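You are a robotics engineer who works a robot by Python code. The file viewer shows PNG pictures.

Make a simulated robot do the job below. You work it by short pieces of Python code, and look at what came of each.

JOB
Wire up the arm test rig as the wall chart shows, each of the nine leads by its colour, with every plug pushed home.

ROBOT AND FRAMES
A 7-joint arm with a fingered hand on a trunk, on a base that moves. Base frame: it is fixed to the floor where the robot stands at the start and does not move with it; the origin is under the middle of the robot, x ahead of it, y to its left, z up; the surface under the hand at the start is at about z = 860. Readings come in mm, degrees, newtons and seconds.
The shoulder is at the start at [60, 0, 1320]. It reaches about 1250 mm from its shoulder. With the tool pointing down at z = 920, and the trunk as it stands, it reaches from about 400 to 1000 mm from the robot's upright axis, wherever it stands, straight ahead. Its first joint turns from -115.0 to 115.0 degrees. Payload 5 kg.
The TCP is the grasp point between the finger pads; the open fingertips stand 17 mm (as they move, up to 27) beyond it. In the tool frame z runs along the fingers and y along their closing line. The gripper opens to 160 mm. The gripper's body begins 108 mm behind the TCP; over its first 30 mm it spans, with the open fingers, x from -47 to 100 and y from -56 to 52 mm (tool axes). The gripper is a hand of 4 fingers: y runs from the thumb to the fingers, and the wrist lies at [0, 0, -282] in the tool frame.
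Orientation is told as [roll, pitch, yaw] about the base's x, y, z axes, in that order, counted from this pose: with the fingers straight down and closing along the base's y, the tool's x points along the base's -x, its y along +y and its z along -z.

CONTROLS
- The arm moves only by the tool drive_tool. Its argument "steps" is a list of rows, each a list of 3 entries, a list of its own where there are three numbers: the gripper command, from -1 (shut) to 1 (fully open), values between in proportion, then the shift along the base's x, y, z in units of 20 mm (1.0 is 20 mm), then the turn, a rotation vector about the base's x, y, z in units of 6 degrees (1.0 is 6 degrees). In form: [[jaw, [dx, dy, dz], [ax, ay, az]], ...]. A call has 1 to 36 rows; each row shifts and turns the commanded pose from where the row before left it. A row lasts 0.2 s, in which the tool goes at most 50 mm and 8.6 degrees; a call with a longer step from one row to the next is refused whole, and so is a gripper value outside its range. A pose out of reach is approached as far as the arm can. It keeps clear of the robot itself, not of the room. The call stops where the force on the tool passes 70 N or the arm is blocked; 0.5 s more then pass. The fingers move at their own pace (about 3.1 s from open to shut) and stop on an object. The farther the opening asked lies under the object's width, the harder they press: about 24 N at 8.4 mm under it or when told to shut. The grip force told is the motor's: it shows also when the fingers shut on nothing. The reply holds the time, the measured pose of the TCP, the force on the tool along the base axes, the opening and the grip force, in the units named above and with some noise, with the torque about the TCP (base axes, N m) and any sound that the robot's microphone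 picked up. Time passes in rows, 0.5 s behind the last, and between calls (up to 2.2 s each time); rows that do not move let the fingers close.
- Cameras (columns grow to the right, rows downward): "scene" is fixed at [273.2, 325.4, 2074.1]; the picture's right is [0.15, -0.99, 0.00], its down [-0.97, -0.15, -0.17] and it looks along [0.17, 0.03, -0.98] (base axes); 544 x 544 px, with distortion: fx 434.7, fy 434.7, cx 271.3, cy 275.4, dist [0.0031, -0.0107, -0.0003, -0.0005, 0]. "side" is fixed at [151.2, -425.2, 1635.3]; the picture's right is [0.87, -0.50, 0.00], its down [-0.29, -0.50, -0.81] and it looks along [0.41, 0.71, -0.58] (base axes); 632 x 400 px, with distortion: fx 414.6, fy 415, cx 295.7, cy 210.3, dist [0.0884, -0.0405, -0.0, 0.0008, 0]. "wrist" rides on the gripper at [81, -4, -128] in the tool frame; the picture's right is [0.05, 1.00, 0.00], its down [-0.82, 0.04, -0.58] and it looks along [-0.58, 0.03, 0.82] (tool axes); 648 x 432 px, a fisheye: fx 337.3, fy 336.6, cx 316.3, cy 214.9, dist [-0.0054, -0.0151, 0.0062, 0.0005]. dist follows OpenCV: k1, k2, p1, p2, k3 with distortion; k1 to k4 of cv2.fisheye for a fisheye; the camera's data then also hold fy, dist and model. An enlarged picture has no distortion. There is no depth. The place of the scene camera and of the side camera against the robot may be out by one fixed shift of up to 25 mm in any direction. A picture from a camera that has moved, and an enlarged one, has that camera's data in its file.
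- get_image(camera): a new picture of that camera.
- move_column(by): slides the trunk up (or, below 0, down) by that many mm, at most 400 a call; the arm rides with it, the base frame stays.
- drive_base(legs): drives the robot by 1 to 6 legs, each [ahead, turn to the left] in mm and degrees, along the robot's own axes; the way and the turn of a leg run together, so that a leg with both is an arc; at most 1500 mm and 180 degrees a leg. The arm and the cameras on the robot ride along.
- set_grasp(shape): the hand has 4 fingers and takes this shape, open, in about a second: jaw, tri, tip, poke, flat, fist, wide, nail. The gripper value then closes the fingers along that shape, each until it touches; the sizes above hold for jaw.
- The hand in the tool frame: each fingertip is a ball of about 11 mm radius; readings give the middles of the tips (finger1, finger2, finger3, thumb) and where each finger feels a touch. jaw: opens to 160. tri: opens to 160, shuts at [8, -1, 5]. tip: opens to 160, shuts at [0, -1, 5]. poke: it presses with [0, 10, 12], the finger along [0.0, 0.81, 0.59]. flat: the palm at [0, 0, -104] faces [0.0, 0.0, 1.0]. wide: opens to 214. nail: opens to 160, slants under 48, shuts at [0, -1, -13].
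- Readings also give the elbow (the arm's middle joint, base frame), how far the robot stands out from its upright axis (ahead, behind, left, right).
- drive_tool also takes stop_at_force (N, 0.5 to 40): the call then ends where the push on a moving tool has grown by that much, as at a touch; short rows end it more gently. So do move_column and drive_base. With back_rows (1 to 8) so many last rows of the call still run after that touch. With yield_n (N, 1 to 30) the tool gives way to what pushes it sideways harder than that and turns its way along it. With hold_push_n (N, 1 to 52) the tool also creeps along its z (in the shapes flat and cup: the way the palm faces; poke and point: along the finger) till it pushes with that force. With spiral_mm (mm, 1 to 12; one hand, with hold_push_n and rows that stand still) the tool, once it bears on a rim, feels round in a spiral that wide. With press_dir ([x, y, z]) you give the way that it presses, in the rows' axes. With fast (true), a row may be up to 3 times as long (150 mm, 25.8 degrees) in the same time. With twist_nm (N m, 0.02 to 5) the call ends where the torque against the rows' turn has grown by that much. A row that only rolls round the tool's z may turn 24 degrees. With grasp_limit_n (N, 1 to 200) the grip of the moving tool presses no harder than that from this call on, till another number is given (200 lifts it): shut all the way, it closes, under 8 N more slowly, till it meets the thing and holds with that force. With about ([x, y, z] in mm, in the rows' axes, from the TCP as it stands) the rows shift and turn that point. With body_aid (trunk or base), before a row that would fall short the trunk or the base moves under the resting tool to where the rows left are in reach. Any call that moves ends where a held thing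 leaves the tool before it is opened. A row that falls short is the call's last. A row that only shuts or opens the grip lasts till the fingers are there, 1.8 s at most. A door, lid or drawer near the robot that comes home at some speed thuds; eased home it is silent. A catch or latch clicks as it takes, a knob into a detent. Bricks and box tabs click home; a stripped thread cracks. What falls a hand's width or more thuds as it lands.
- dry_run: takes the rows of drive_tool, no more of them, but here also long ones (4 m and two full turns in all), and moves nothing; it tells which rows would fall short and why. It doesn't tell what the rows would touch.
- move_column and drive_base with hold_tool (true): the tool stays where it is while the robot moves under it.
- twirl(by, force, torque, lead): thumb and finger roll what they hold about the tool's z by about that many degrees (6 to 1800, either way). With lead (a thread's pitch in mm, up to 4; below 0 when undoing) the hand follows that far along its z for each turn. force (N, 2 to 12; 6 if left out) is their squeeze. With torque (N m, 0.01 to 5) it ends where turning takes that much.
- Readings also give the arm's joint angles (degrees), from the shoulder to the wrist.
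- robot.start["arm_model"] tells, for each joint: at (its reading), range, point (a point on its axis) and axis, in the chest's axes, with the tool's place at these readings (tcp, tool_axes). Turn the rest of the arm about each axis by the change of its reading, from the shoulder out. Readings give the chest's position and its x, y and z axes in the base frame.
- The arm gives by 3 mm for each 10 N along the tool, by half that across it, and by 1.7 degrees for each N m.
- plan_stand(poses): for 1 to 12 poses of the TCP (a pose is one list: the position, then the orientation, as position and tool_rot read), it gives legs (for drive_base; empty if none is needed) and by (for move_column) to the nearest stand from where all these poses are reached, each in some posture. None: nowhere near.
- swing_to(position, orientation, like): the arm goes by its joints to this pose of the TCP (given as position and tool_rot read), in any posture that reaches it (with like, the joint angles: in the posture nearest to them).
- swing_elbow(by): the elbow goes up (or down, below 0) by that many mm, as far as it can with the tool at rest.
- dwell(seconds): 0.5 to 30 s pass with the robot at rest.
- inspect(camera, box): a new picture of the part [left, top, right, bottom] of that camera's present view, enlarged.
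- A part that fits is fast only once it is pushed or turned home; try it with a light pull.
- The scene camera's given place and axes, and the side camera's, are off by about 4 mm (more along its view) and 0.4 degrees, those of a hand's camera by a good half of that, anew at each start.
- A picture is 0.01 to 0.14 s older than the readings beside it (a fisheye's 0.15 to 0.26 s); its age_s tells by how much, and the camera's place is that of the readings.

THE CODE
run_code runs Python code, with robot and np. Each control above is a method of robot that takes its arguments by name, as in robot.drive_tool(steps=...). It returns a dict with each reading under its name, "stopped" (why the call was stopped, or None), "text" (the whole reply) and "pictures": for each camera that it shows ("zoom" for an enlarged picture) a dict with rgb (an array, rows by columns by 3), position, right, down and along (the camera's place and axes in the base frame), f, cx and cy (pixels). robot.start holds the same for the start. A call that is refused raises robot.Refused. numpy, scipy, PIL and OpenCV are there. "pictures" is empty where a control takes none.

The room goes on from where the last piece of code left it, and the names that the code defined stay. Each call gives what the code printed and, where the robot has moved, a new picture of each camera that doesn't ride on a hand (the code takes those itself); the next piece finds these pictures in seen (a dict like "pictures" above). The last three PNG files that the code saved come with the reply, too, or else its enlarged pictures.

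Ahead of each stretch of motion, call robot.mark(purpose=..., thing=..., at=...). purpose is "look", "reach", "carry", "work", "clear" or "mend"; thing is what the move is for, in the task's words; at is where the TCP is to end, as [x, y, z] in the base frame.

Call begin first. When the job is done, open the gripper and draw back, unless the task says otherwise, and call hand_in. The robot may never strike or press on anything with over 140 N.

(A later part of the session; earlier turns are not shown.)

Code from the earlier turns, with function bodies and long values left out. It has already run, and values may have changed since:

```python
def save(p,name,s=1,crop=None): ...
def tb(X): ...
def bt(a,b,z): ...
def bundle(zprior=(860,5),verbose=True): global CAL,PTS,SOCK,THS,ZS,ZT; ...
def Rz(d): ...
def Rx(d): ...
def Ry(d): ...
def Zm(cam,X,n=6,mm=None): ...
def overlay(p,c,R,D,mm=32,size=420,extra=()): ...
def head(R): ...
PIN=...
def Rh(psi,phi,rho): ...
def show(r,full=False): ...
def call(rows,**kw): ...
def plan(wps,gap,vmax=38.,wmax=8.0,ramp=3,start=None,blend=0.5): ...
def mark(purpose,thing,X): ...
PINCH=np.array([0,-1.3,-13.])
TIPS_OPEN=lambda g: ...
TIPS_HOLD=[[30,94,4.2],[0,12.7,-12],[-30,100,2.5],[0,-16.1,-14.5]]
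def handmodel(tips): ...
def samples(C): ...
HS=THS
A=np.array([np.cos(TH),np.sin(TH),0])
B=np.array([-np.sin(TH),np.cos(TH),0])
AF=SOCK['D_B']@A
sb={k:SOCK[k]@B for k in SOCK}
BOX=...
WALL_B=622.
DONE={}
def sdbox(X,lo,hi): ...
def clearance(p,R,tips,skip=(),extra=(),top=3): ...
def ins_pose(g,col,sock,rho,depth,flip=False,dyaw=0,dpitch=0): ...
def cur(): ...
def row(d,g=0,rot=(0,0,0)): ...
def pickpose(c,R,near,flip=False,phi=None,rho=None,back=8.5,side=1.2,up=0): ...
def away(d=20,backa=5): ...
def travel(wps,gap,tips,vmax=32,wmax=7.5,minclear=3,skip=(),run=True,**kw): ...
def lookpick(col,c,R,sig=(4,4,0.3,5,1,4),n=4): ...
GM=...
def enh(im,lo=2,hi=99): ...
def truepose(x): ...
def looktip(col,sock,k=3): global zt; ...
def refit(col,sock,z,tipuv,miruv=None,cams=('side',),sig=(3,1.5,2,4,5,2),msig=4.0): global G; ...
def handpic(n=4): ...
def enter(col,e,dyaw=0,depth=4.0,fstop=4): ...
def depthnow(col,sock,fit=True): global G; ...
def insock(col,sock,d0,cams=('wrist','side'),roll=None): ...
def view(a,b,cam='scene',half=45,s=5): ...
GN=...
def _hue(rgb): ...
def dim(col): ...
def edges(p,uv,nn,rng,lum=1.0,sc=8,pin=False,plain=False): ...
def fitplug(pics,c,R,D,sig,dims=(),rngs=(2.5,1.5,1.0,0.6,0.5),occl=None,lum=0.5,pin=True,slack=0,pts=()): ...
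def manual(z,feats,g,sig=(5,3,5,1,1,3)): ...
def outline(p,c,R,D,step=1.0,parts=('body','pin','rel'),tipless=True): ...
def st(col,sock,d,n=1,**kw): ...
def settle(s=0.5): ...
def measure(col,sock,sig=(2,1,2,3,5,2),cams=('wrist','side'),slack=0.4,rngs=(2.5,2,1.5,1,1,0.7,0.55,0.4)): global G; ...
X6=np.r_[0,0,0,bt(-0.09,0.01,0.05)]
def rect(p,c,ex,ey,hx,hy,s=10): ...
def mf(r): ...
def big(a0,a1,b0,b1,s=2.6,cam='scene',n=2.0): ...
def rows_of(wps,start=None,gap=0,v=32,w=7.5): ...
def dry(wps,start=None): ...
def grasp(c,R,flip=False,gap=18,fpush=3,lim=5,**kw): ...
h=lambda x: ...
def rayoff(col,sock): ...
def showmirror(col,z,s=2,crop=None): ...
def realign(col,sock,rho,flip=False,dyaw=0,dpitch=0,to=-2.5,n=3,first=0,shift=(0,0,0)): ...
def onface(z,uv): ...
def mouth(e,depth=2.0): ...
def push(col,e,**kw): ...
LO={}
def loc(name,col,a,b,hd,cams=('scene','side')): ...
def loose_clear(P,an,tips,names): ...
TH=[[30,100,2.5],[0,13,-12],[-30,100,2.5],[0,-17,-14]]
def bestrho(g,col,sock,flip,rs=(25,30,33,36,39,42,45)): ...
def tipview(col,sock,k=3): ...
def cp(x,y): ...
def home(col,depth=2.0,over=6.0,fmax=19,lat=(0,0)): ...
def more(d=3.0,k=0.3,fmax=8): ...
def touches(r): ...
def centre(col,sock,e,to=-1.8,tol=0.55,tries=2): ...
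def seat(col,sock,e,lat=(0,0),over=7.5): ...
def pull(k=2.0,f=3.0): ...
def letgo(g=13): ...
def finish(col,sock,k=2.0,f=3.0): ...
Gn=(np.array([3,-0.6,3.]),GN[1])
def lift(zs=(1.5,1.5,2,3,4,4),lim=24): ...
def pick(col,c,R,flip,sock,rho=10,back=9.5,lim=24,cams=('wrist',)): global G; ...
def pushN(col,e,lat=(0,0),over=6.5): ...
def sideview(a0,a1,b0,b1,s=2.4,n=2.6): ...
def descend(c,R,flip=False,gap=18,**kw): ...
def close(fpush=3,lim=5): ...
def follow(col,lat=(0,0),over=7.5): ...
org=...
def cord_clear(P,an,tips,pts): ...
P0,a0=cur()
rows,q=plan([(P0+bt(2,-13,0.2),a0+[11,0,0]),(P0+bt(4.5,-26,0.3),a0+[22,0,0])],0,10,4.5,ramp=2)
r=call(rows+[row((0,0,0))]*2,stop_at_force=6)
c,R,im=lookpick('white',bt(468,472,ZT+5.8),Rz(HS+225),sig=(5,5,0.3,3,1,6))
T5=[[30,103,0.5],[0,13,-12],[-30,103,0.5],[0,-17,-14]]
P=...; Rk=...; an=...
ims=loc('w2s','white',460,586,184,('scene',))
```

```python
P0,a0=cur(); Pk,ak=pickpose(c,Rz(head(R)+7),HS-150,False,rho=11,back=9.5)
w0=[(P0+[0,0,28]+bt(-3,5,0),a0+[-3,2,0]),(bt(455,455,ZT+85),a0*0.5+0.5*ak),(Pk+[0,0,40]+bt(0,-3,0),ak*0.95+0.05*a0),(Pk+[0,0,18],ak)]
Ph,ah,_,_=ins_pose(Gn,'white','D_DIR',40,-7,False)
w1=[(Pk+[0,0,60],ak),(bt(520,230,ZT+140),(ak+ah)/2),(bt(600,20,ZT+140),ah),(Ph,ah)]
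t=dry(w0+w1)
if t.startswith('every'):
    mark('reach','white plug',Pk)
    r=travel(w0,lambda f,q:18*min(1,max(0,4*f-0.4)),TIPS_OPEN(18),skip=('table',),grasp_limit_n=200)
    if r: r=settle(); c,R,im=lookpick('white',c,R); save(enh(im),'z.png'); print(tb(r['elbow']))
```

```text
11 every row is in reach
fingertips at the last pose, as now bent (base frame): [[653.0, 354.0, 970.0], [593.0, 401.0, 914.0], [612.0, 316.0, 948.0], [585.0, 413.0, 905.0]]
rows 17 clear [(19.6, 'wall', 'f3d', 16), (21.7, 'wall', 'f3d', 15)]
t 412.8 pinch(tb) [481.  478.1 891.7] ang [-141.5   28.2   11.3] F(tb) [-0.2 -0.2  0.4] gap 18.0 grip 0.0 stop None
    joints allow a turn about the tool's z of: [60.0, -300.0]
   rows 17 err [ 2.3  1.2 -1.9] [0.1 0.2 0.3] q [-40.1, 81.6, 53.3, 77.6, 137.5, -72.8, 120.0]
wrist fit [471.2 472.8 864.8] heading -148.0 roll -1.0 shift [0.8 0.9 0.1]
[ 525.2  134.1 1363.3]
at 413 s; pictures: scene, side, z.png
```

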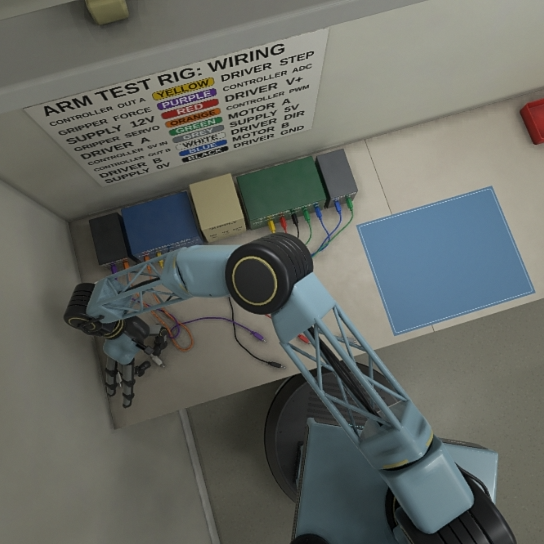

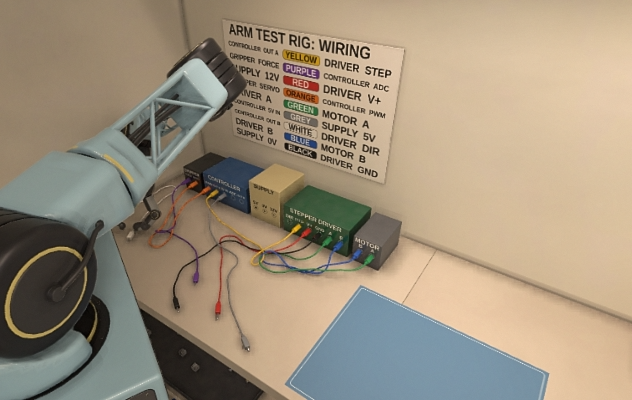

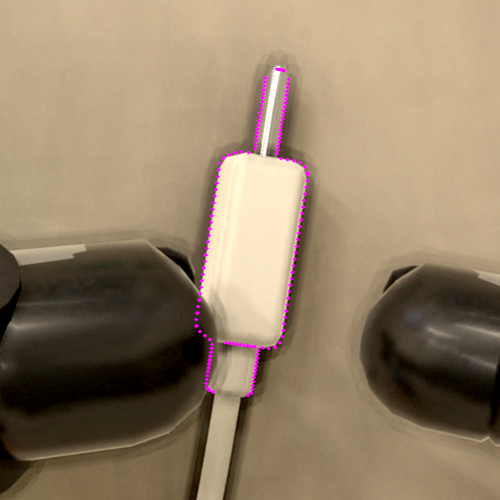

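```python
R7=Rz(head(R)+7); c7=c-9.5*Rz(head(R))[:,0]+9.5*R7[:,0]
ok=pick('white',c7,R7,False,'D_DIR',rho=11); print(ok)
if ok:
    Gx=(np.array([3.6,-0.8,4.5]),GN[1]@Ry(-3))
    Ph,ah,_,_=ins_pose(Gx,'white','D_DIR',40,-9,False,1,1.2); P0,a0=cur(); print(ah-[HS,0,0]); Ph=Ph+bt(0,-2,2.5)
    w1=[(P0+[0,0,32]+bt(0,-8,0),a0+[2,0,1]),(bt(505,340,ZT+160),np.array([HS-118,28,13])),(bt(565,130,ZT+215),np.array([HS-88,28,16])),(bt(610,15,ZT+185),np.array([HS-58,27,22])),(bt(662,85,ZT+100),np.array([HS-12,26,36])),(Ph,ah)]
    r=travel(w1,0,TIPS_HOLD,vmax=32,wmax=7,grasp_limit_n=24)
    if r: r=settle(); show(r); G=Gx; e=measure('white','D_DIR',sig=(2,1,2,3,5,3),rngs=(2,1.5,1,1,0.7,0.55,0.4))
```

```text
t 415.2 pinch(tb) [478.3 476.  876.4] ang [-141.4   28.2   11.2] F(tb) [0.4 0.  1.4] gap 18.1 grip 0.1 stop stopped in row 7: the force on the tool changed by as much as was asked; the commanded pose now lies on the row's line, as far along as the tool got
    touch: [-, -, -, [-8.3, -23.1, -3.3]]
    joints allow a turn about the tool's z of: [60.0, -300.0]
    stopped in row 7: the force on the tool changed by as much as was asked; the commanded pose now lies on the row's line, as far along as the tool got
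t 417.0 pinch(tb) [478.5 476.3 876.1] ang [-141.4   28.2   11.2] F(tb) [-0.9 -0.2  2.5] gap 6.1 grip 4.7 stop None
    mean force: [-0.39, -0.56, 2.89]
    touch: [-, [0.7, 5.2, -5.0], -, [-6.0, -8.4, -4.8]]
    joints allow a turn about the tool's z of: [60.0, -300.0]
[[29.9, 107.6, -0.7], [0.6, 13.5, -11.4], [-30.5, 102.1, 1.5], [0.2, -16.7, -13.3]]
t 418.7 pinch(tb) [478.2 475.6 891.3] ang [-141.4   28.3   11.3] F(tb) [ 0.8 -0.2  0.1] gap 3.3 grip 10.9 stop None
    touch: [-, [-1.4, 3.1, -3.0], -, [-0.6, -8.8, -3.5]]
    joints allow a turn about the tool's z of: [60.0, -300.0]
[[30.0, 94.5, 5.2], [0.4, 12.1, -12.3], [-30.3, 93.6, 4.6], [-0.5, -15.8, -14.0]]
in hand: centre [2.0, -0.7, 1.4] tip [27.9, -0.6, 12.0] phi 22.2 delta 0.3 sd [0.04, 0.04, 0.29, 0.89, 1.39, 0.14] off [0. 0. 0.]
elbow [ 526.9  132.6 1370.1]
True
[-0.  24.6 40. ]
rows 30 clear [(13.0, 'driver', 'f1d', 29), (21.7, 'driver', 'f1d', 28)]
t 425.2 pinch(tb) [704.7 112.1 913.7] ang [ 0.3 23.9 39.7] F(tb) [-0.  -1.  -0.2] gap 2.3 grip 10.8 stop None
    touch: [-, [0.1, 3.5, -2.2], -, [-0.4, -8.5, -1.7]]
    joints allow a turn about the tool's z of: [190.0, -170.0]
   rows 30 err [ 1.9 -2.   0.5] [ 0.3 -0.6 -0.3] q [-19.2, 72.4, 44.4, 105.5, 73.5, -82.2, 1.7]
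t 425.7 pinch(tb) [704.7 112.  914. ] ang [ 0.3 23.9 39.7] F(tb) [-0.6 -0.3 -0.5] gap 2.5 grip 10.5 stop None
    mean force: [-0.05, -0.34, 0.03]
    touch: [-, [-0.8, 3.8, -3.0], -, [-0.9, -7.7, -2.3]]
true-minus-cam(tb) [-0.32, 2.81, -1.16] [-0.06, 0.01, 0.02] sd [0.11, 0.07, 0.26] S_0V:0.56/0.1 S_12V:0.61/0.4 D_DIR:0.78/0.1
in hand: centre [1.5, -0.7, 4.1] tip [27.4, -1.0, 14.6] phi 22.1 delta -0.5 sd [0.05, 0.05, 0.27, 0.94, 0.68, 0.14] off [-0.1  0.6  0.4]
tip-socket (a,b,z) [-8.93, -1.11, 1.25] yaw 1.8 pitch 1.3
at 426 s; pictures: scene, side, s.png, z.png
```

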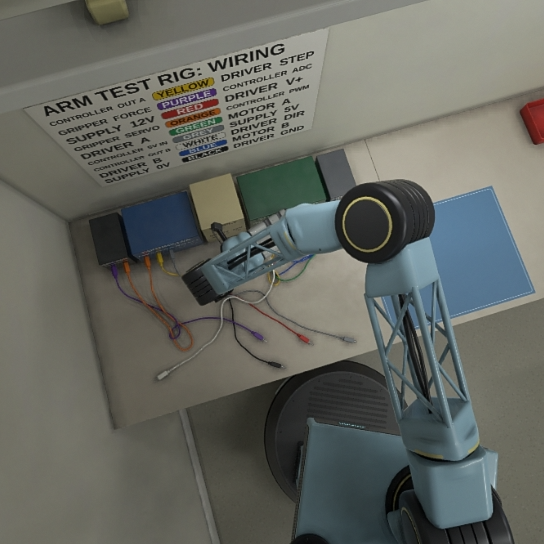

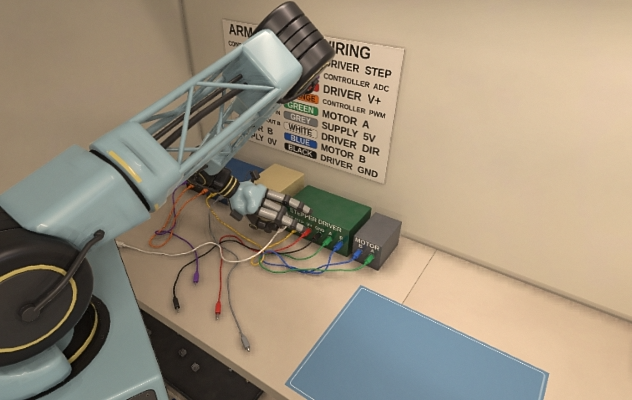

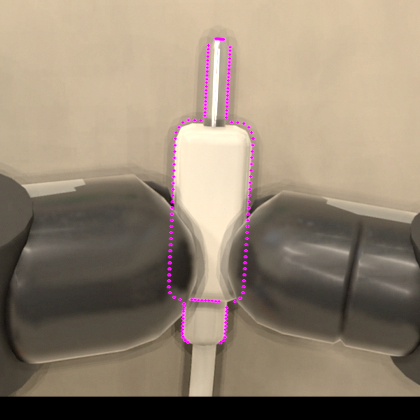

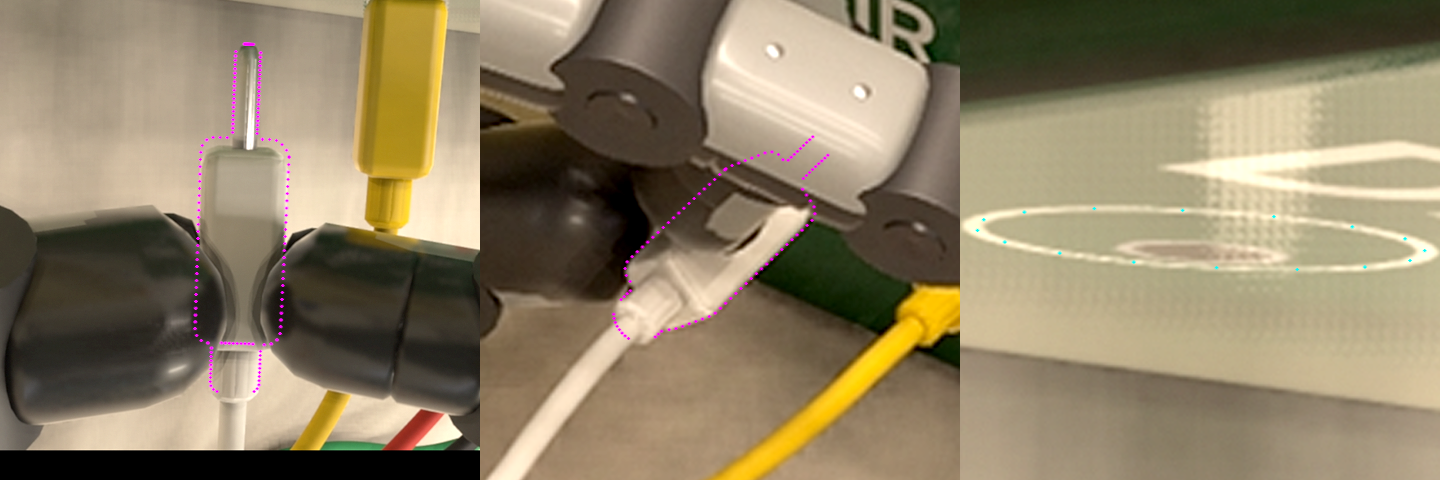

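```python
mark('work','white plug into DRIVER DIR',SOCK['D_DIR']-20*A)
r=call([row((3.1,0.45,-0.8))]*2+[row((0,0,0))]*3); show(r)
e=measure('white','D_DIR',sig=(1,1,1,3,4,2),rngs=(1.5,1,1,0.7,0.55,0.4))
def sidepic(col):
    pt,Rt=truepose(X6); q=Zm('side',pt+Rt@G[0],6); q['rgb']=np.mean([Zm('side',pt+Rt@G[0],6)['rgb'] for _ in range(4)],0).round().astype(np.uint8)
    save(overlay(q,pt+Rt@G[0]+fitplug.off,Rt@G[1],dim(col),mm=22,size=700),'s.png')
sidepic('white')
```

```text
t 426.7 pinch(tb) [709.1 114.3 911.6] ang [ 0.3 23.9 39.7] F(tb) [ 0.2 -0.9  0.3] gap 2.5 grip 10.5 stop None
    mean force: [0.19, 0.21, -0.25]
    touch: [-, [-1.1, 4.4, -2.6], -, [-1.3, -8.7, -2.1]]
    joints allow a turn about the tool's z of: [190.0, -170.0]
true-minus-cam(tb) [-0.24, 3.16, -1.49] [-0.01, 0.01, 0.02] sd [0.21, 0.25, 0.48] S_12V:0.50/0.0 D_DIR:0.62/0.0
in hand: centre [1.0, -0.8, 3.0] tip [27.0, -1.0, 13.5] phi 22.1 delta -0.4 sd [0.06, 0.04, 0.26, 0.85, 0.64, 0.12] off [ 0.2 -0.4 -0.1]
tip-socket (a,b,z) [-4.27, 1.28, 0.39] yaw 1.7 pitch 1.3
at 427 s; pictures: scene, side, z.png, s.png
```

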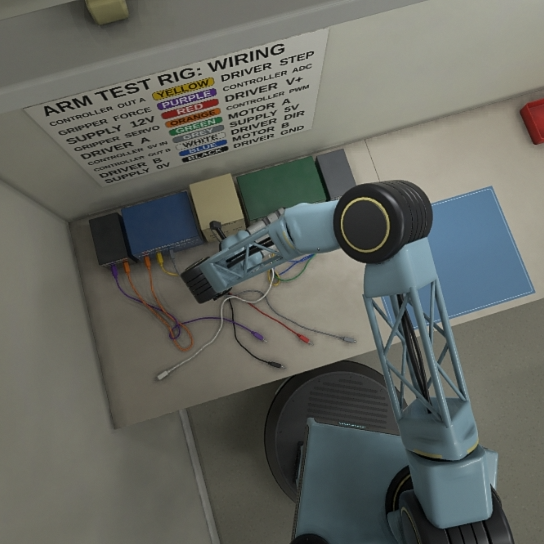

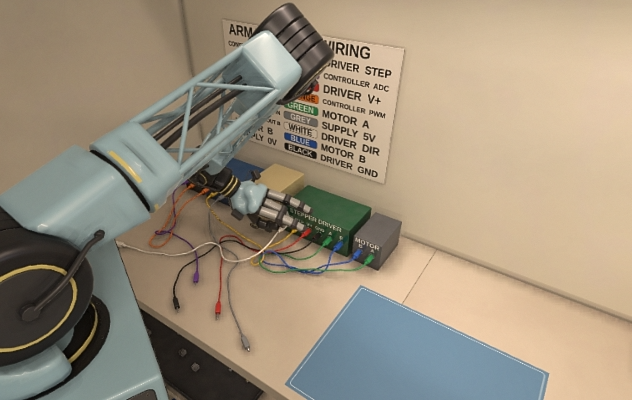

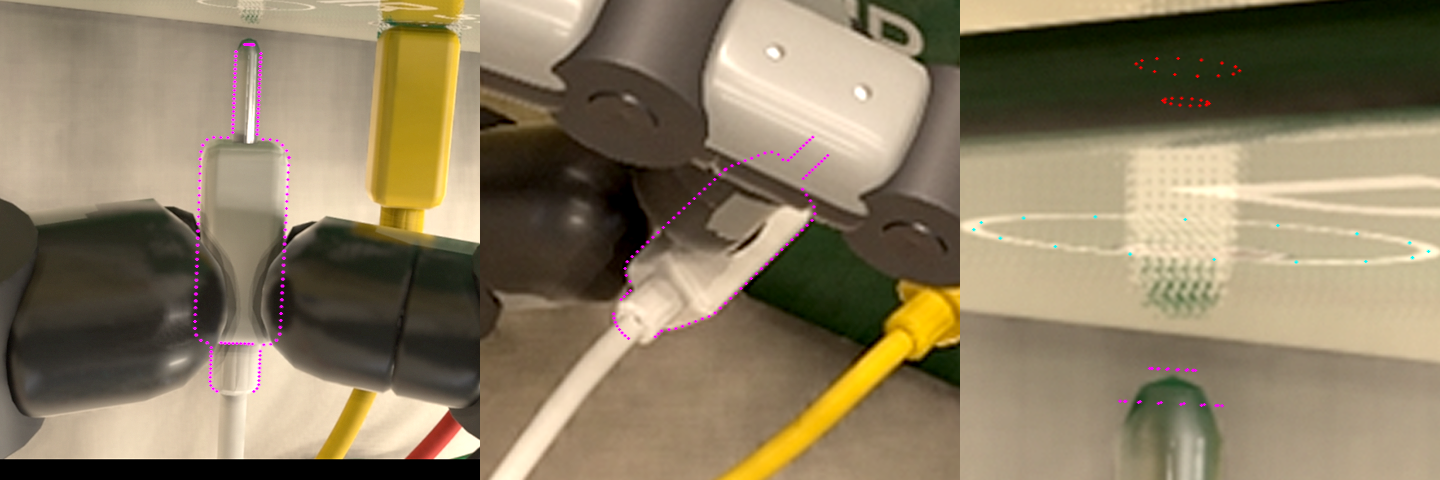

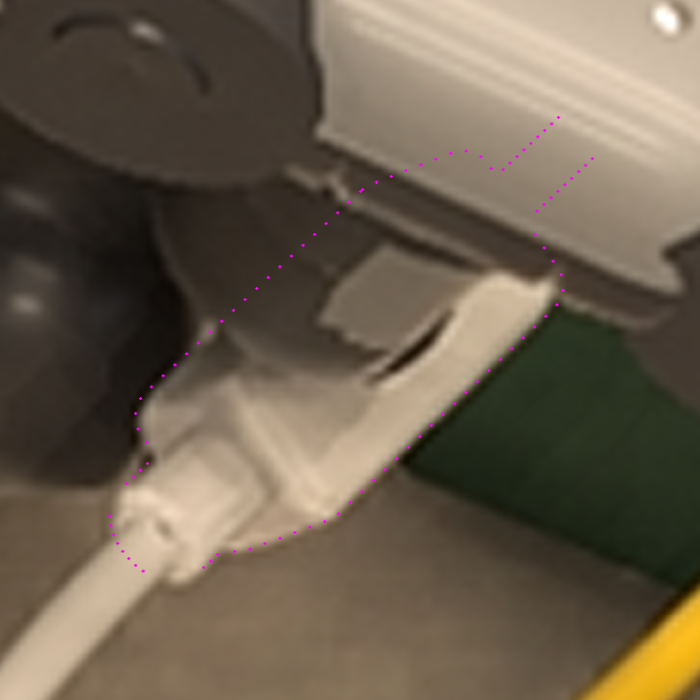

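```python
ok=pushN('white',np.array([-4.3,1.05,0.3]),lat=(0.9,0.9)); z=handpic(3); save(enh(z['rgb']),'z.png',1)
```

```text
t 428.4 pinch(tb) [715.6 113.7 912.7] ang [ 0.3 23.9 39.7] F(tb) [-0.8 -1.2  0.2] gap 2.6 grip 10.7 stop None
    mean force: [-0.29, -0.77, -0.05]
    touch: [-, [-0.1, 3.8, -3.4], -, [-1.0, -8.3, -1.2]]
    joints allow a turn about the tool's z of: [190.0, -170.0]
   mean F(tb) [-0.6 -0.6 -0.1]
t 430.4 pinch(tb) [729.2 115.6 912.2] ang [ 0.3 24.  39.7] F(tb) [-10.5  -1.7   1.5] gap 2.3 grip 23.6 stop None
    mean force: [-10.33, -6.81, 1.77]
    touch: [-, [-0.4, 5.1, -1.9], -, [-0.8, -7.4, -1.7]]
    joints allow a turn about the tool's z of: [190.0, -170.0]
    heard: snap
   mean F(tb) [-12.2  -1.7   1.8]
SNAP
at 430 s; pictures: scene, side, z.png
```

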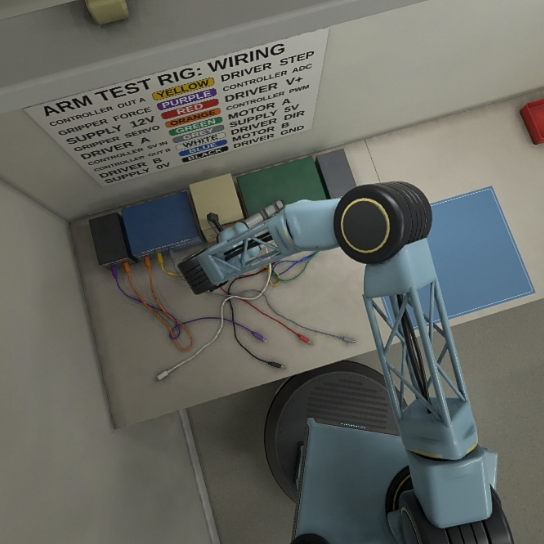

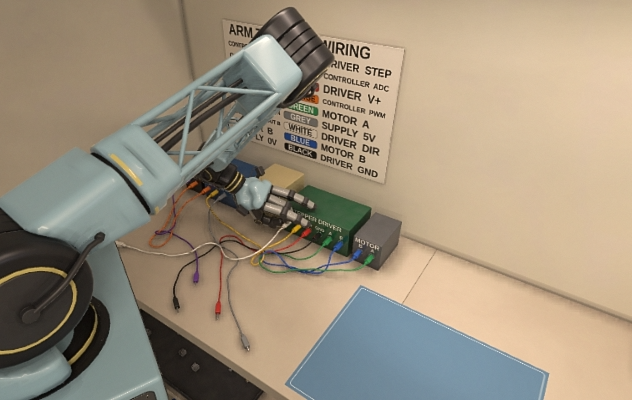

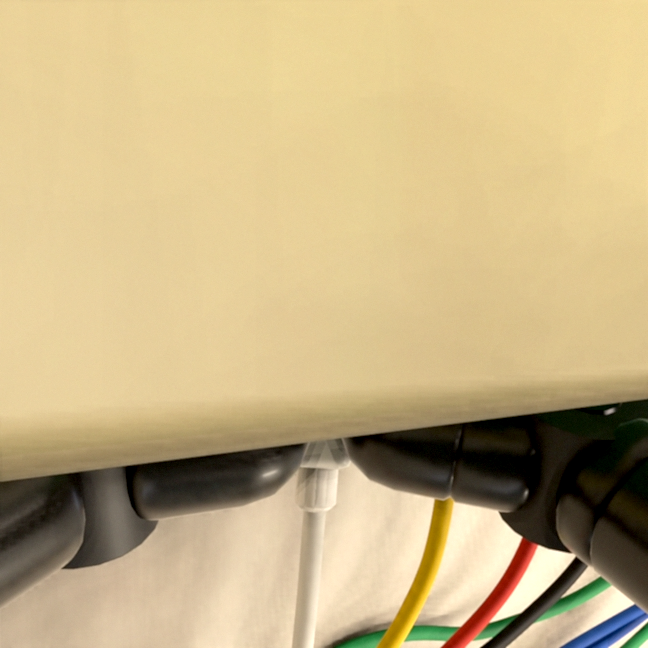

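```python
finish('white','D_DIR',k=2.6,f=3)
save(big(310,770,-130,560,1.9,n=2.0),'z.png')
ims=loc('r1','red',414,76,220); save(np.hstack(ims),'s.png')
def gN(phi,back=0): 
    f=np.radians(phi); u=np.array([np.cos(f),0,np.sin(f)]); return (np.array([3.2,-0.7,4.3])-back*u,np.array([[u[0],0,u[2]],[0,-1,0],[u[2],0,-u[0]]]))
for phi in (20,25,30):
  for rho in (33,36,39,42):
    for dy in (0,-3):
        Ph,ah,Rh_,ph=ins_pose(gN(phi,2),'red','S_12V',rho,16,False,dy); print(phi,rho,dy,clearance(ph,Rh_,TIPS_HOLD,skip=('S_12V',),top=4))
```

```text
pull: F [ 2.5 -0.7  2.5] moved -0.3 []
t 433.2 pinch(tb) [729.1 115.6 911.8] ang [ 0.2 24.1 39.6] F(tb) [ 0.3 -0.3  0.2] gap 12.8 grip 0.1 stop None
    joints allow a turn about the tool's z of: [190.0, -170.0]
red [414.3  75.8 865.3] heading -140.1 pitch 1.2 roll 2.4 sd [0.14, 0.04, 0.21, 0.86, 0.76, 0.17]
20 33 0 [(-3.2, 'driver', 'f1d'), (3.1, 'supply', 'f1m'), (26.2, 'ctrl', 'thp'), (26.8, 'table', 'thm')]
20 33 -3 [(-3.2, 'driver', 'f1d'), (3.2, 'supply', 'f1m'), (21.2, 'ctrl', 'thp'), (26.8, 'table', 'thm')]
20 36 0 [(0.7, 'driver', 'f1d'), (0.9, 'supply', 'f1m'), (24.4, 'table', 'thm'), (26.0, 'ctrl', 'thp')]
20 36 -3 [(0.7, 'driver', 'f1d'), (0.8, 'supply', 'f1m'), (21.0, 'ctrl', 'thp'), (24.4, 'table', 'thm')]
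20 39 0 [(-1.2, 'supply', 'f1m'), (4.3, 'driver', 'f1d'), (22.1, 'table', 'thm'), (22.8, 'ctrl', 'palm')]
20 39 -3 [(-1.3, 'supply', 'f1m'), (4.3, 'driver', 'f1d'), (18.9, 'ctrl', 'palm'), (22.1, 'table', 'thm')]
20 42 0 [(-3.1, 'supply', 'f1m'), (7.7, 'driver', 'f1d'), (19.1, 'ctrl', 'palm'), (19.7, 'table', 'thm')]
20 42 -3 [(-3.1, 'supply', 'f1m'), (7.7, 'driver', 'f1d'), (14.7, 'ctrl', 'palm'), (19.7, 'table', 'thm')]
25 33 0 [(-1.3, 'driver', 'f1d'), (5.9, 'supply', 'f1m'), (25.8, 'table', 'thm'), (30.4, 'D_STEPr', 'f3d')]
25 33 -3 [(-1.3, 'driver', 'f1d'), (6.1, 'supply', 'f1m'), (25.6, 'ctrl', 'thp'), (25.8, 'table', 'thm')]
25 36 0 [(2.4, 'driver', 'f1d'), (3.4, 'supply', 'f1m'), (23.5, 'table', 'thm'), (30.5, 'ctrl', 'thp')]
25 36 -3 [(2.4, 'driver', 'f1d'), (3.6, 'supply', 'f1m'), (23.5, 'table', 'thm'), (25.4, 'ctrl', 'thp')]
25 39 0 [(1.1, 'supply', 'f1m'), (6.0, 'driver', 'f1d'), (21.2, 'table', 'thm'), (30.5, 'ctrl', 'thp')]
25 39 -3 [(1.2, 'supply', 'f1m'), (6.0, 'driver', 'f1d'), (21.2, 'table', 'thm'), (25.4, 'ctrl', 'thp')]
25 42 0 [(-1.2, 'supply', 'f1m'), (9.4, 'driver', 'f1d'), (18.9, 'table', 'thm'), (27.8, 'ctrl', 'palm')]
25 42 -3 [(-1.0, 'supply', 'f1m'), (9.4, 'driver', 'f1d'), (18.9, 'table', 'thm'), (22.8, 'ctrl', 'palm')]
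30 33 0 [(0.4, 'driver', 'f1d'), (9.1, 'supply', 'f1m'), (24.7, 'table', 'thm'), (28.1, 'D_STEP', 'f3d')]
30 33 -3 [(0.4, 'driver', 'f1d'), (9.5, 'supply', 'f1m'), (24.7, 'table', 'thm'), (28.3, 'D_STEPr', 'f3d')]
30 36 0 [(4.1, 'driver', 'f1d'), (6.4, 'supply', 'f1m'), (22.4, 'table', 'thm'), (32.6, 'D_STEP', 'f3d')]
30 36 -3 [(4.1, 'driver', 'f1d'), (6.8, 'supply', 'f1m'), (22.4, 'table', 'thm'), (29.9, 'ctrl', 'thp')]
30 39 0 [(3.9, 'supply', 'f1m'), (7.6, 'driver', 'f1d'), (20.2, 'table', 'thm'), (35.0, 'ctrl', 'thp')]
30 39 -3 [(4.1, 'supply', 'f1m'), (7.6, 'driver', 'f1d'), (20.2, 'table', 'thm'), (29.9, 'ctrl', 'thp')]
30 42 0 [(1.4, 'supply', 'f1m'), (10.9, 'driver', 'f1d'), (17.9, 'table', 'thm'), (35.1, 'ctrl', 'thp')]
30 42 -3 [(1.6, 'supply', 'f1m'), (10.9, 'driver', 'f1d'), (17.9, 'table', 'thm'), (30.0, 'ctrl', 'thp')]
at 433 s; pictures: scene, side, z.png, s.png
```

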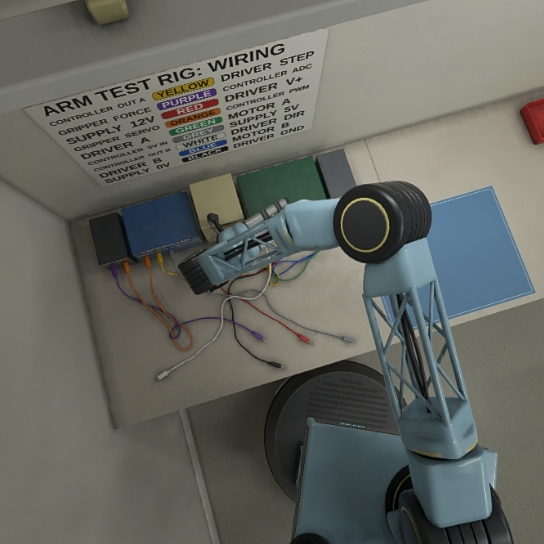

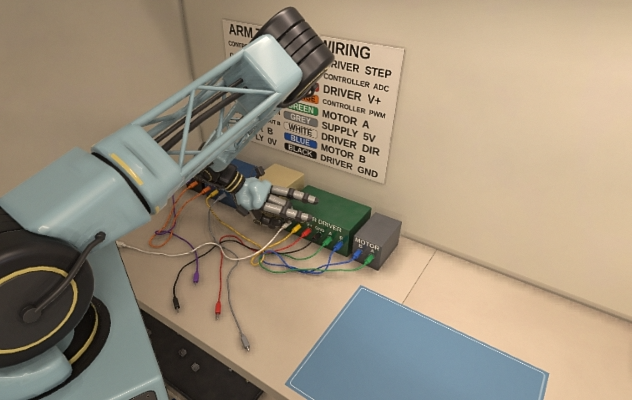

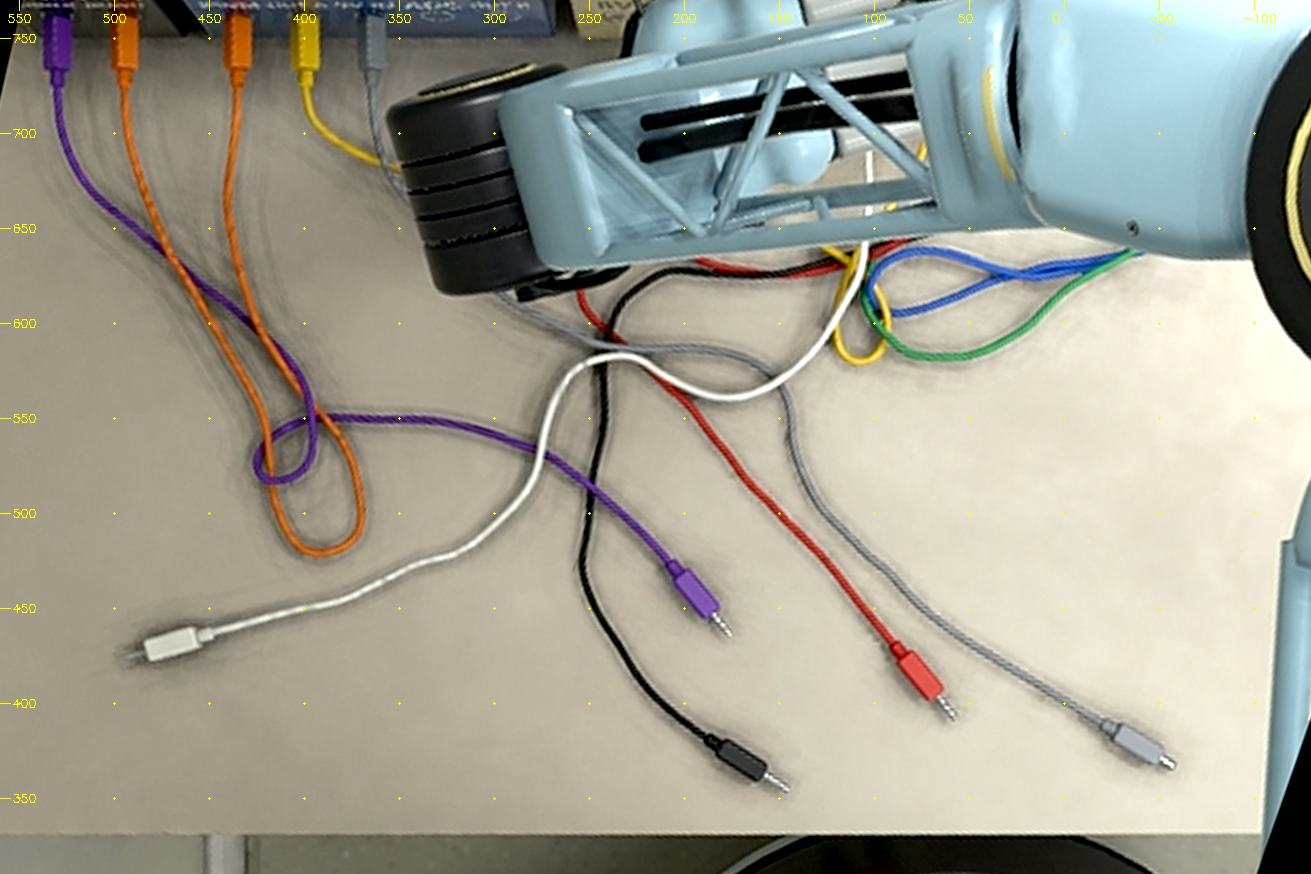

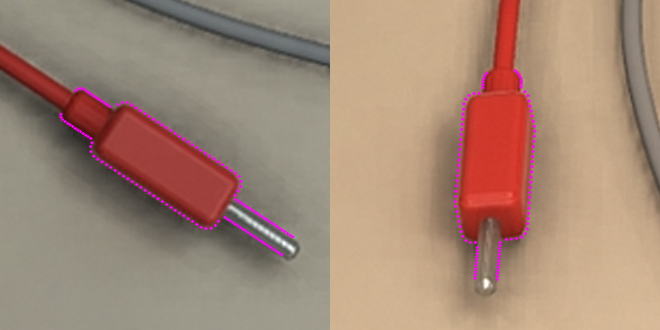

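```python
def gM(phi,back=0):
    f=np.radians(phi); u=np.array([-np.cos(f),0,np.sin(f)]); return (np.array([-3.2,-0.7,4.3])-back*u,np.array([[u[0],0,-u[2]],[0,1,0],[u[2],0,u[0]]]))
print(np.linalg.det(gM(25)[1]))
for phi in (22,28,34,40):
  for rho in (33,36,39):
    Ph,ah,Rh_,ph=ins_pose(gM(phi,2),'grey','S_5V',rho,10,True); a=clearance(ph,Rh_,TIPS_HOLD,skip=('S_5V',),extra=('S_12V','C_OUTB','C_ADC'),top=4)
    Ph,ah,Rh_,ph=ins_pose(gN(phi,2),'red','S_12V',rho,16,False); b=clearance(ph,Rh_,TIPS_HOLD,skip=('S_12V',),extra=('S_5V','C_OUTB','C_ADC'),top=4)
    print(phi,rho,a,'\n      ',b)
```

```text
0.9999999999999999
22 33 [(-11.9, 'S_12Vr', 'thm'), (-10.2, 'S_12V', 'thm'), (1.7, 'ctrl', 'f3d'), (4.0, 'supply', 'f3m')] 
       [(-11.9, 'S_5Vr', 'thm'), (-10.2, 'S_5V', 'thm'), (-2.4, 'driver', 'f1d'), (4.2, 'supply', 'f1m')]
22 36 [(-14.4, 'S_12Vr', 'thm'), (-10.2, 'S_12V', 'thm'), (2.1, 'supply', 'f3m'), (5.7, 'ctrl', 'f3d')] 
       [(-14.4, 'S_5Vr', 'thm'), (-10.2, 'S_5V', 'thm'), (1.4, 'driver', 'f1d'), (1.7, 'supply', 'f1m')]
22 39 [(-16.1, 'S_12Vr', 'thm'), (-10.2, 'S_12V', 'thm'), (0.4, 'supply', 'f3m'), (9.5, 'ctrl', 'f3d')] 
       [(-16.1, 'S_5Vr', 'thm'), (-10.2, 'S_5V', 'thm'), (-0.5, 'supply', 'f1m'), (5.0, 'driver', 'f1d')]
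28 33 [(-12.8, 'S_12Vr', 'thm'), (-6.3, 'S_12V', 'thm'), (3.7, 'ctrl', 'f3d'), (8.1, 'supply', 'f3m')] 
       [(-12.8, 'S_5Vr', 'thm'), (-6.3, 'S_5V', 'thm'), (-0.3, 'driver', 'f1d'), (7.8, 'supply', 'f1m')]
28 36 [(-15.5, 'S_12Vr', 'thm'), (-6.3, 'S_12V', 'thm'), (5.8, 'supply', 'f3m'), (7.7, 'ctrl', 'f3d')] 
       [(-15.5, 'S_5Vr', 'thm'), (-6.3, 'S_5V', 'thm'), (3.4, 'driver', 'f1d'), (5.2, 'supply', 'f1m')]
28 39 [(-14.8, 'S_12Vr', 'thm'), (-6.3, 'S_12V', 'thm'), (3.7, 'supply', 'f3m'), (11.4, 'ctrl', 'f3d')] 
       [(-14.8, 'S_5Vr', 'thm'), (-6.3, 'S_5V', 'thm'), (2.6, 'supply', 'f1m'), (6.9, 'driver', 'f1d')]
34 33 [(-14.4, 'S_12Vr', 'thm'), (-2.8, 'S_12V', 'thm'), (5.7, 'ctrl', 'f3d'), (12.5, 'supply', 'f3m')] 
       [(-14.4, 'S_5Vr', 'thm'), (-2.8, 'S_5V', 'thm'), (1.7, 'driver', 'f1d'), (11.9, 'supply', 'f1m')]
34 36 [(-16.1, 'S_12Vr', 'thm'), (-2.7, 'S_12V', 'thm'), (9.5, 'ctrl', 'f3d'), (9.9, 'supply', 'f3m')] 
       [(-16.1, 'S_5Vr', 'thm'), (-2.7, 'S_5V', 'thm'), (5.4, 'driver', 'f1d'), (9.0, 'supply', 'f1m')]
34 39 [(-13.0, 'S_12Vr', 'thm'), (-2.6, 'S_12V', 'thm'), (7.5, 'supply', 'f3m'), (13.2, 'ctrl', 'f3d')] 
       [(-13.0, 'S_5Vr', 'thm'), (-2.6, 'S_5V', 'thm'), (6.2, 'supply', 'f1m'), (8.8, 'driver', 'f1d')]
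40 33 [(-12.3, 'S_12Vr', 'thm'), (0.5, 'S_12V', 'thm'), (7.4, 'ctrl', 'f3d'), (14.0, 'supply', 'thd')] 
       [(-12.3, 'S_5Vr', 'thm'), (0.5, 'S_5V', 'thm'), (3.6, 'driver', 'f1d'), (14.0, 'supply', 'thd')]
40 36 [(-12.3, 'S_12Vr', 'thm'), (0.6, 'S_12V', 'thm'), (11.2, 'ctrl', 'f3d'), (14.0, 'supply', 'f3m')] 
       [(-12.3, 'S_5Vr', 'thm'), (0.6, 'S_5V', 'thm'), (7.2, 'driver', 'f1d'), (12.9, 'supply', 'f1m')]
40 39 [(-9.7, 'S_12Vr', 'thm'), (1.0, 'S_12V', 'thm'), (11.2, 'supply', 'f3m'), (14.8, 'ctrl', 'f3d')] 
       [(-9.7, 'S_5Vr', 'thm'), (1.0, 'S_5V', 'thm'), (9.8, 'supply', 'f1m'), (10.5, 'driver', 'f1d')]
at 433 s; pictures: none, as the robot has not moved
```

```python
def clearance(p,R,tips,skip=(),extra=(),top=3):
    P,rr,n=samples(handmodel(tips)); W=p+P@R.T; X=np.stack([W@A,W@B,W[:,2]],-1); out=[]
    ob={k:([AF,b0,ZT],[AF+130,b1,ZS+t]) for k,(b0,b1,t) in BOX.items()}
    ob['table']=([330,-900,ZT-50],[930,700,ZT]); ob['wall']=([-500,WALL_B,0],[1000,900,2000]); ob['back']=([920,-900,0],[1100,900,2000])
    for k,(lo,hi) in ob.items():
        if k in skip: continue
        d=sdbox(X,lo,hi)-rr; i=d.argmin(); out.append((round(float(d[i]),1),k,str(n[i])))
    for k in list(DONE)+list(extra):
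        if k in skip: continue
        rad=np.hypot(X[:,1]-sb[k],X[:,2]-ZS)
        for nm,a0_,r0 in ((k,AF-28.3,7.3),(k+'r',AF-36.3,3.6)):
            d=np.hypot(np.maximum(rad-r0,0),np.maximum(a0_-X[:,0],0))-rr; i=d.argmin(); out.append((round(float(d[i]),1),nm,str(n[i])))
    return sorted(out)[:top]
def hp(col,sock,depth,phi,rho,yaw,flip,back=6.0,dz=2.0):
    """hand pose for a plug on the socket's axis, held `back` behind its centre, the contact dz above the axis"""
    R=Rh(HS+yaw+(180 if flip else 0),-phi if flip else phi,rho); up=Rz(HS)@Rx(rho if flip else -rho)@np.array([0,0,1.])
    C=SOCK[sock]+(depth-PIN[col][0]-14-back)*A+dz*up; return C-R@np.array([0,-0.7,-2.]),R
for phi in (30,35,40,45):
  for rho in (39,42,45,48):
    print(phi,rho,[clearance(*hp('red','S_12V',16,phi,rho,y,False),TIPS_HOLD,skip=('S_12V',),extra=('S_5V','C_OUTB','C_ADC'),top=2) for y in (0,3)])
```

```text
30 39 [[(-9.0, 'S_5Vr', 'thm'), (-3.6, 'S_5V', 'thm')], [(-5.7, 'S_5Vr', 'thm'), (-0.5, 'S_5V', 'thm')]]
30 42 [[(-6.8, 'S_5Vr', 'thm'), (-2.5, 'S_5V', 'thm')], [(-4.2, 'S_5Vr', 'thm'), (0.4, 'S_5V', 'thm')]]
30 45 [[(-4.0, 'S_5Vr', 'thm'), (-1.1, 'S_5V', 'thm')], [(-1.9, 'S_5Vr', 'thm'), (-0.7, 'supply', 'f1m')]]
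30 48 [[(-1.6, 'supply', 'f1m'), (-0.9, 'S_5Vr', 'thm')], [(-3.0, 'supply', 'f1m'), (0.9, 'S_5Vr', 'thm')]]
35 39 [[(-5.5, 'S_5Vr', 'thm'), (-0.6, 'S_5V', 'thm')], [(-2.3, 'S_5Vr', 'thm'), (2.3, 'S_5V', 'thm')]]
35 42 [[(-3.5, 'S_5Vr', 'thm'), (0.5, 'S_5V', 'thm')], [(-0.7, 'S_5Vr', 'thm'), (3.4, 'S_5V', 'thm')]]
35 45 [[(-1.0, 'S_5Vr', 'thm'), (2.1, 'S_5V', 'thm')], [(1.4, 'S_5Vr', 'thm'), (1.5, 'supply', 'f1m')]]
35 48 [[(0.5, 'supply', 'f1m'), (1.9, 'S_5Vr', 'thm')], [(-1.0, 'supply', 'f1m'), (3.9, 'S_5Vr', 'thm')]]
40 39 [[(-2.0, 'S_5Vr', 'thm'), (2.3, 'S_5V', 'thm')], [(0.9, 'S_5Vr', 'thm'), (5.0, 'S_5V', 'thm')]]
40 42 [[(-0.1, 'S_5Vr', 'thm'), (3.5, 'S_5V', 'thm')], [(2.7, 'S_5Vr', 'thm'), (6.3, 'S_5V', 'thm')]]
40 45 [[(2.3, 'S_5Vr', 'thm'), (5.1, 'S_5V', 'thm')], [(3.7, 'supply', 'f1m'), (4.8, 'S_5Vr', 'thm')]]
40 48 [[(2.4, 'supply', 'f1m'), (4.9, 'S_5Vr', 'thm')], [(0.8, 'supply', 'f1m'), (7.2, 'S_5Vr', 'thm')]]
45 39 [[(1.3, 'S_5Vr', 'thm'), (5.0, 'S_5V', 'thm')], [(4.2, 'S_5Vr', 'thm'), (7.7, 'S_5V', 'thm')]]
45 42 [[(3.4, 'S_5Vr', 'thm'), (6.4, 'S_5V', 'thm')], [(5.9, 'S_5Vr', 'thm'), (8.7, 'supply', 'f1m')]]
45 45 [[(5.6, 'S_5Vr', 'thm'), (7.1, 'supply', 'f1m')], [(5.6, 'supply', 'f1m'), (8.0, 'S_5Vr', 'thm')]]
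45 48 [[(4.2, 'supply', 'f1m'), (5.3, 'table', 'thp')], [(2.6, 'supply', 'f1m'), (5.3, 'table', 'thp')]]
at 433 s; pictures: none, as the robot has not moved
```

```python
ims=loc('p2','purple',459,194,-141); save(np.hstack(ims),'s.png')
c,R=LO['p2']; a0=cur()[1]; R=Rz(head(R))
bestrho(GM,'purple','C_ADC',True,(38,41,44))
Pk,ak=pickpose(c,R,HS+40,True,rho=12,back=9.5); print(ak-[HS,0,0])
Ph,ah,_,_=ins_pose(GM,'purple','C_ADC',41,-6,True); ah[0]+=360
w0=[away(22,8),(bt(640,150,ZT+125),a0*0.75+0.25*ak),(Pk+[0,0,60]+bt(14,0,0),ak*0.93+0.07*a0),(Pk+[0,0,18],ak)]
w1=[(Pk+[0,0,60],ak),(bt(580,240,ZT+130),(ak+ah)/2),(Ph-40*A+[0,0,15],ah),(Ph+20*A,ah)]
t=dry(w0+w1)
if t.startswith('every'):
    mark('reach','purple plug',Pk)
    r=travel(w0,lambda f,q:13+5*min(1,max(0,3*f-0.6)),TIPS_OPEN(18),skip=('D_DIR',))
    if r: r=settle(); c,R,im=lookpick('purple',c,R); save(enh(im),'z.png'); print(tb(r['elbow']))
```

```text
purple [457.3 193.6 865.1] heading -139.9 pitch 0.9 roll -0.7 sd [0.16, 0.05, 0.21, 0.98, 0.74, 0.19]
38 [(7.8, 'ctrl', 'f3d'), (16.3, 'C_5VIN', 'f2d'), (19.9, 'supply', 'thm')] [(8.8, 'ctrl', 'thd')]
41 [(9.0, 'ctrl', 'thd'), (17.3, 'C_5VIN', 'f2d'), (17.8, 'table', 'thm')] [(8.8, 'ctrl', 'thd')]
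44 [(9.0, 'ctrl', 'thd'), (15.7, 'table', 'thm'), (18.2, 'C_5VIN', 'f2d')] [(8.8, 'ctrl', 'thd')]
[ 40.1 -28.   12. ]
9 every row is in reach
fingertips at the last pose, as now bent (base frame): [[455.0, 677.0, 980.0], [517.0, 611.0, 921.0], [511.0, 685.0, 1000.0], [528.0, 583.0, 899.0]]
rows 14 clear [(15.5, 'supply', 'thd', 0), (18.2, 'table', 'thd', 13)]
t 436.4 pinch(tb) [463.5 199.3 891.8] ang [ 40.3 -28.1  12.1] F(tb) [ 0.7 -0.1 -0.6] gap 15.5 grip 0.1 stop None
    joints allow a turn about the tool's z of: [240.0, -140.0]
   rows 14 err [-0.3 -1.3 -1.7] [ 0.2 -0.1  0.1] q [-16.1, 80.1, 58.0, 111.0, 106.4, -81.9, -34.5]
wrist fit [454.6 189.8 864.9] heading -140.2 roll 1.2 shift [-2.6 -3.8 -0.2]
[ 550.7  -68.5 1380.3]
at 437 s; pictures: scene, side, s.png, z.png
```

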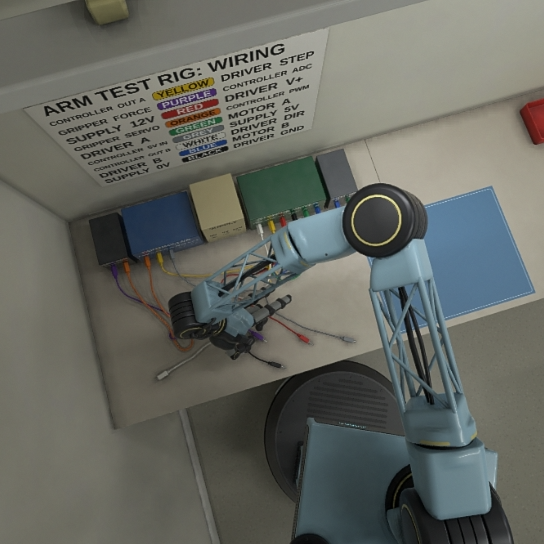

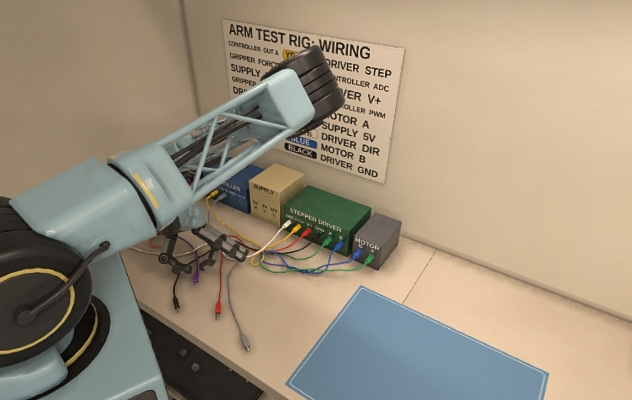

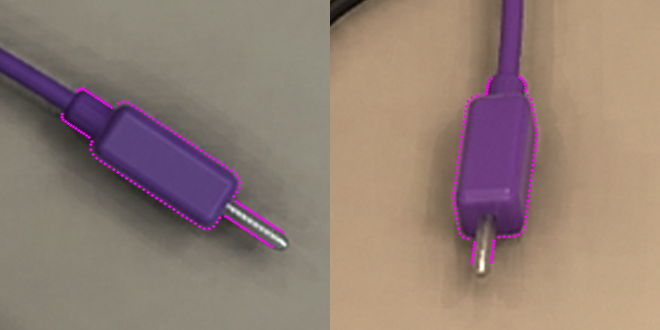

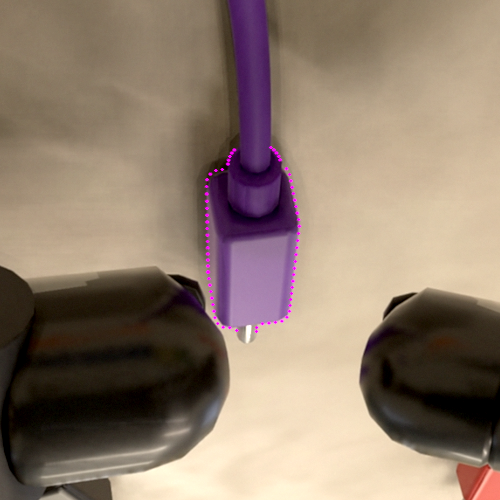

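```python
ok=pick('purple',c,R,True,'C_ADC',rho=12,back=11); print(ok)
if ok:
    Gx=(np.array([-3.5,-0.7,4.0]),GM[1]@Ry(-3)); G=Gx
    Ph,ah,_,_=ins_pose(Gx,'purple','C_ADC',41,-9,True); ah[0]+=360; P0,a0=cur(); print(ah-[HS,0,0]); Ph=Ph+bt(-1,-1,1.0)
    w1=[(P0+[0,0,35]+bt(6,3,0),a0+[4,0,2]),(bt(555,225,ZT+115),np.array([HS+100,-27,20])),(bt(645,290,ZT+100),np.array([HS+158,-25,35])),(Ph-20*A+[0,0,7]-3*B,ah-[2,0,0]),(Ph,ah)]
    r=travel(w1,0,TIPS_HOLD,vmax=30,wmax=7,grasp_limit_n=24)
    if r: r=settle(); show(r); tipview('purple','C_ADC'); print(tb(r['elbow']))
```

```text
t 438.7 pinch(tb) [463.  197.8 877.5] ang [ 40.  -27.9  11.8] F(tb) [-0.6 -1.   1.9] gap 16.4 grip 0.2 stop stopped in row 7: the force on the tool changed by as much as was asked; the commanded pose now lies on the row's line, as far along as the tool got
    joints allow a turn about the tool's z of: [240.0, -140.0]
    stopped in row 7: the force on the tool changed by as much as was asked; the commanded pose now lies on the row's line, as far along as the tool got
t 440.2 pinch(tb) [462.  198.1 878.3] ang [ 39.9 -28.   12. ] F(tb) [-0.7  2.1  3.1] gap 4.4 grip 5.4 stop None
    mean force: [-0.77, 0.4, 3.12]
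    touch: [-, [1.2, 4.8, -4.8], -, [7.4, -8.9, -3.5]]
    joints allow a turn about the tool's z of: [240.0, -140.0]
[[30.1, 110.4, -2.7], [-0.1, 11.5, -10.7], [-29.7, 112.3, -3.8], [-0.5, -17.6, -13.9]]
t 441.9 pinch(tb) [463.  198.  893.9] ang [ 39.9 -28.   12.1] F(tb) [ 0.9 -0.5 -0.1] gap 3.0 grip 10.8 stop None
    touch: [-, [1.1, 2.7, -3.6], -, [1.2, -9.1, -2.3]]
    joints allow a turn about the tool's z of: [240.0, -140.0]
[[29.6, 95.3, 3.0], [-0.8, 11.0, -12.0], [-29.8, 95.8, 3.9], [-0.2, -16.8, -13.1]]
in hand: centre [-2.8, -2.3, 2.4] tip [-28.4, -3.4, 13.8] phi 23.9 delta -2.3 sd [0.96, 0.16, 0.71, 1.58, 1.18, 0.59] off [0. 0. 0.]
elbow [ 548.8  -69.7 1380.6]
True
[180. -23.  41.]
rows 25 clear [(16.9, 'ctrl', 'f3d', 24), (22.6, 'table', 'thm', 23)]
t 447.4 pinch(tb) [702.6 314.8 912.3] ang [180.2 -23.   40.7] F(tb) [-0.   0.2  0. ] gap 1.5 grip 10.5 stop None
    touch: [-, [2.2, 3.8, -1.2], -, [1.7, -8.0, -2.5]]
    joints allow a turn about the tool's z of: [130.0, -220.0]
   rows 25 err [0.1 0.7 0.3] [ 0.2  0.  -0.3] q [-3.6, 75.2, 48.8, 111.7, 12.2, -19.6, -107.4]
t 447.9 pinch(tb) [702.5 314.8 912.4] ang [180.1 -23.   40.7] F(tb) [-0.2  0.7 -0.3] gap 1.8 grip 10.8 stop None
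    mean force: [-0.11, -0.18, -0.55]
    touch: [-, [2.1, 3.7, -2.1], -, [1.5, -8.1, -1.6]]
true-minus-cam(tb) [0.98, 0.19, -1.62] [-0.04, 0.01, -0.0] sd [0.26, 0.35, 0.24] C_ADC:0.75/0.4 C_OUTB:0.80/0.5 S_12V:0.55/0.1
predicted tip (2x) [638.7 892.6] mirror [ 621.9 1101. ] socket [ 648.2 1003.2]
tip-socket (a,b,z) [-8.84, -0.63, -0.59] yaw 0.2 pitch -0.0
crop origin 400 700 (shown 2x more)
[ 522.3 -178.7 1416.9]
at 448 s; pictures: scene, side, s.png, z.png
```

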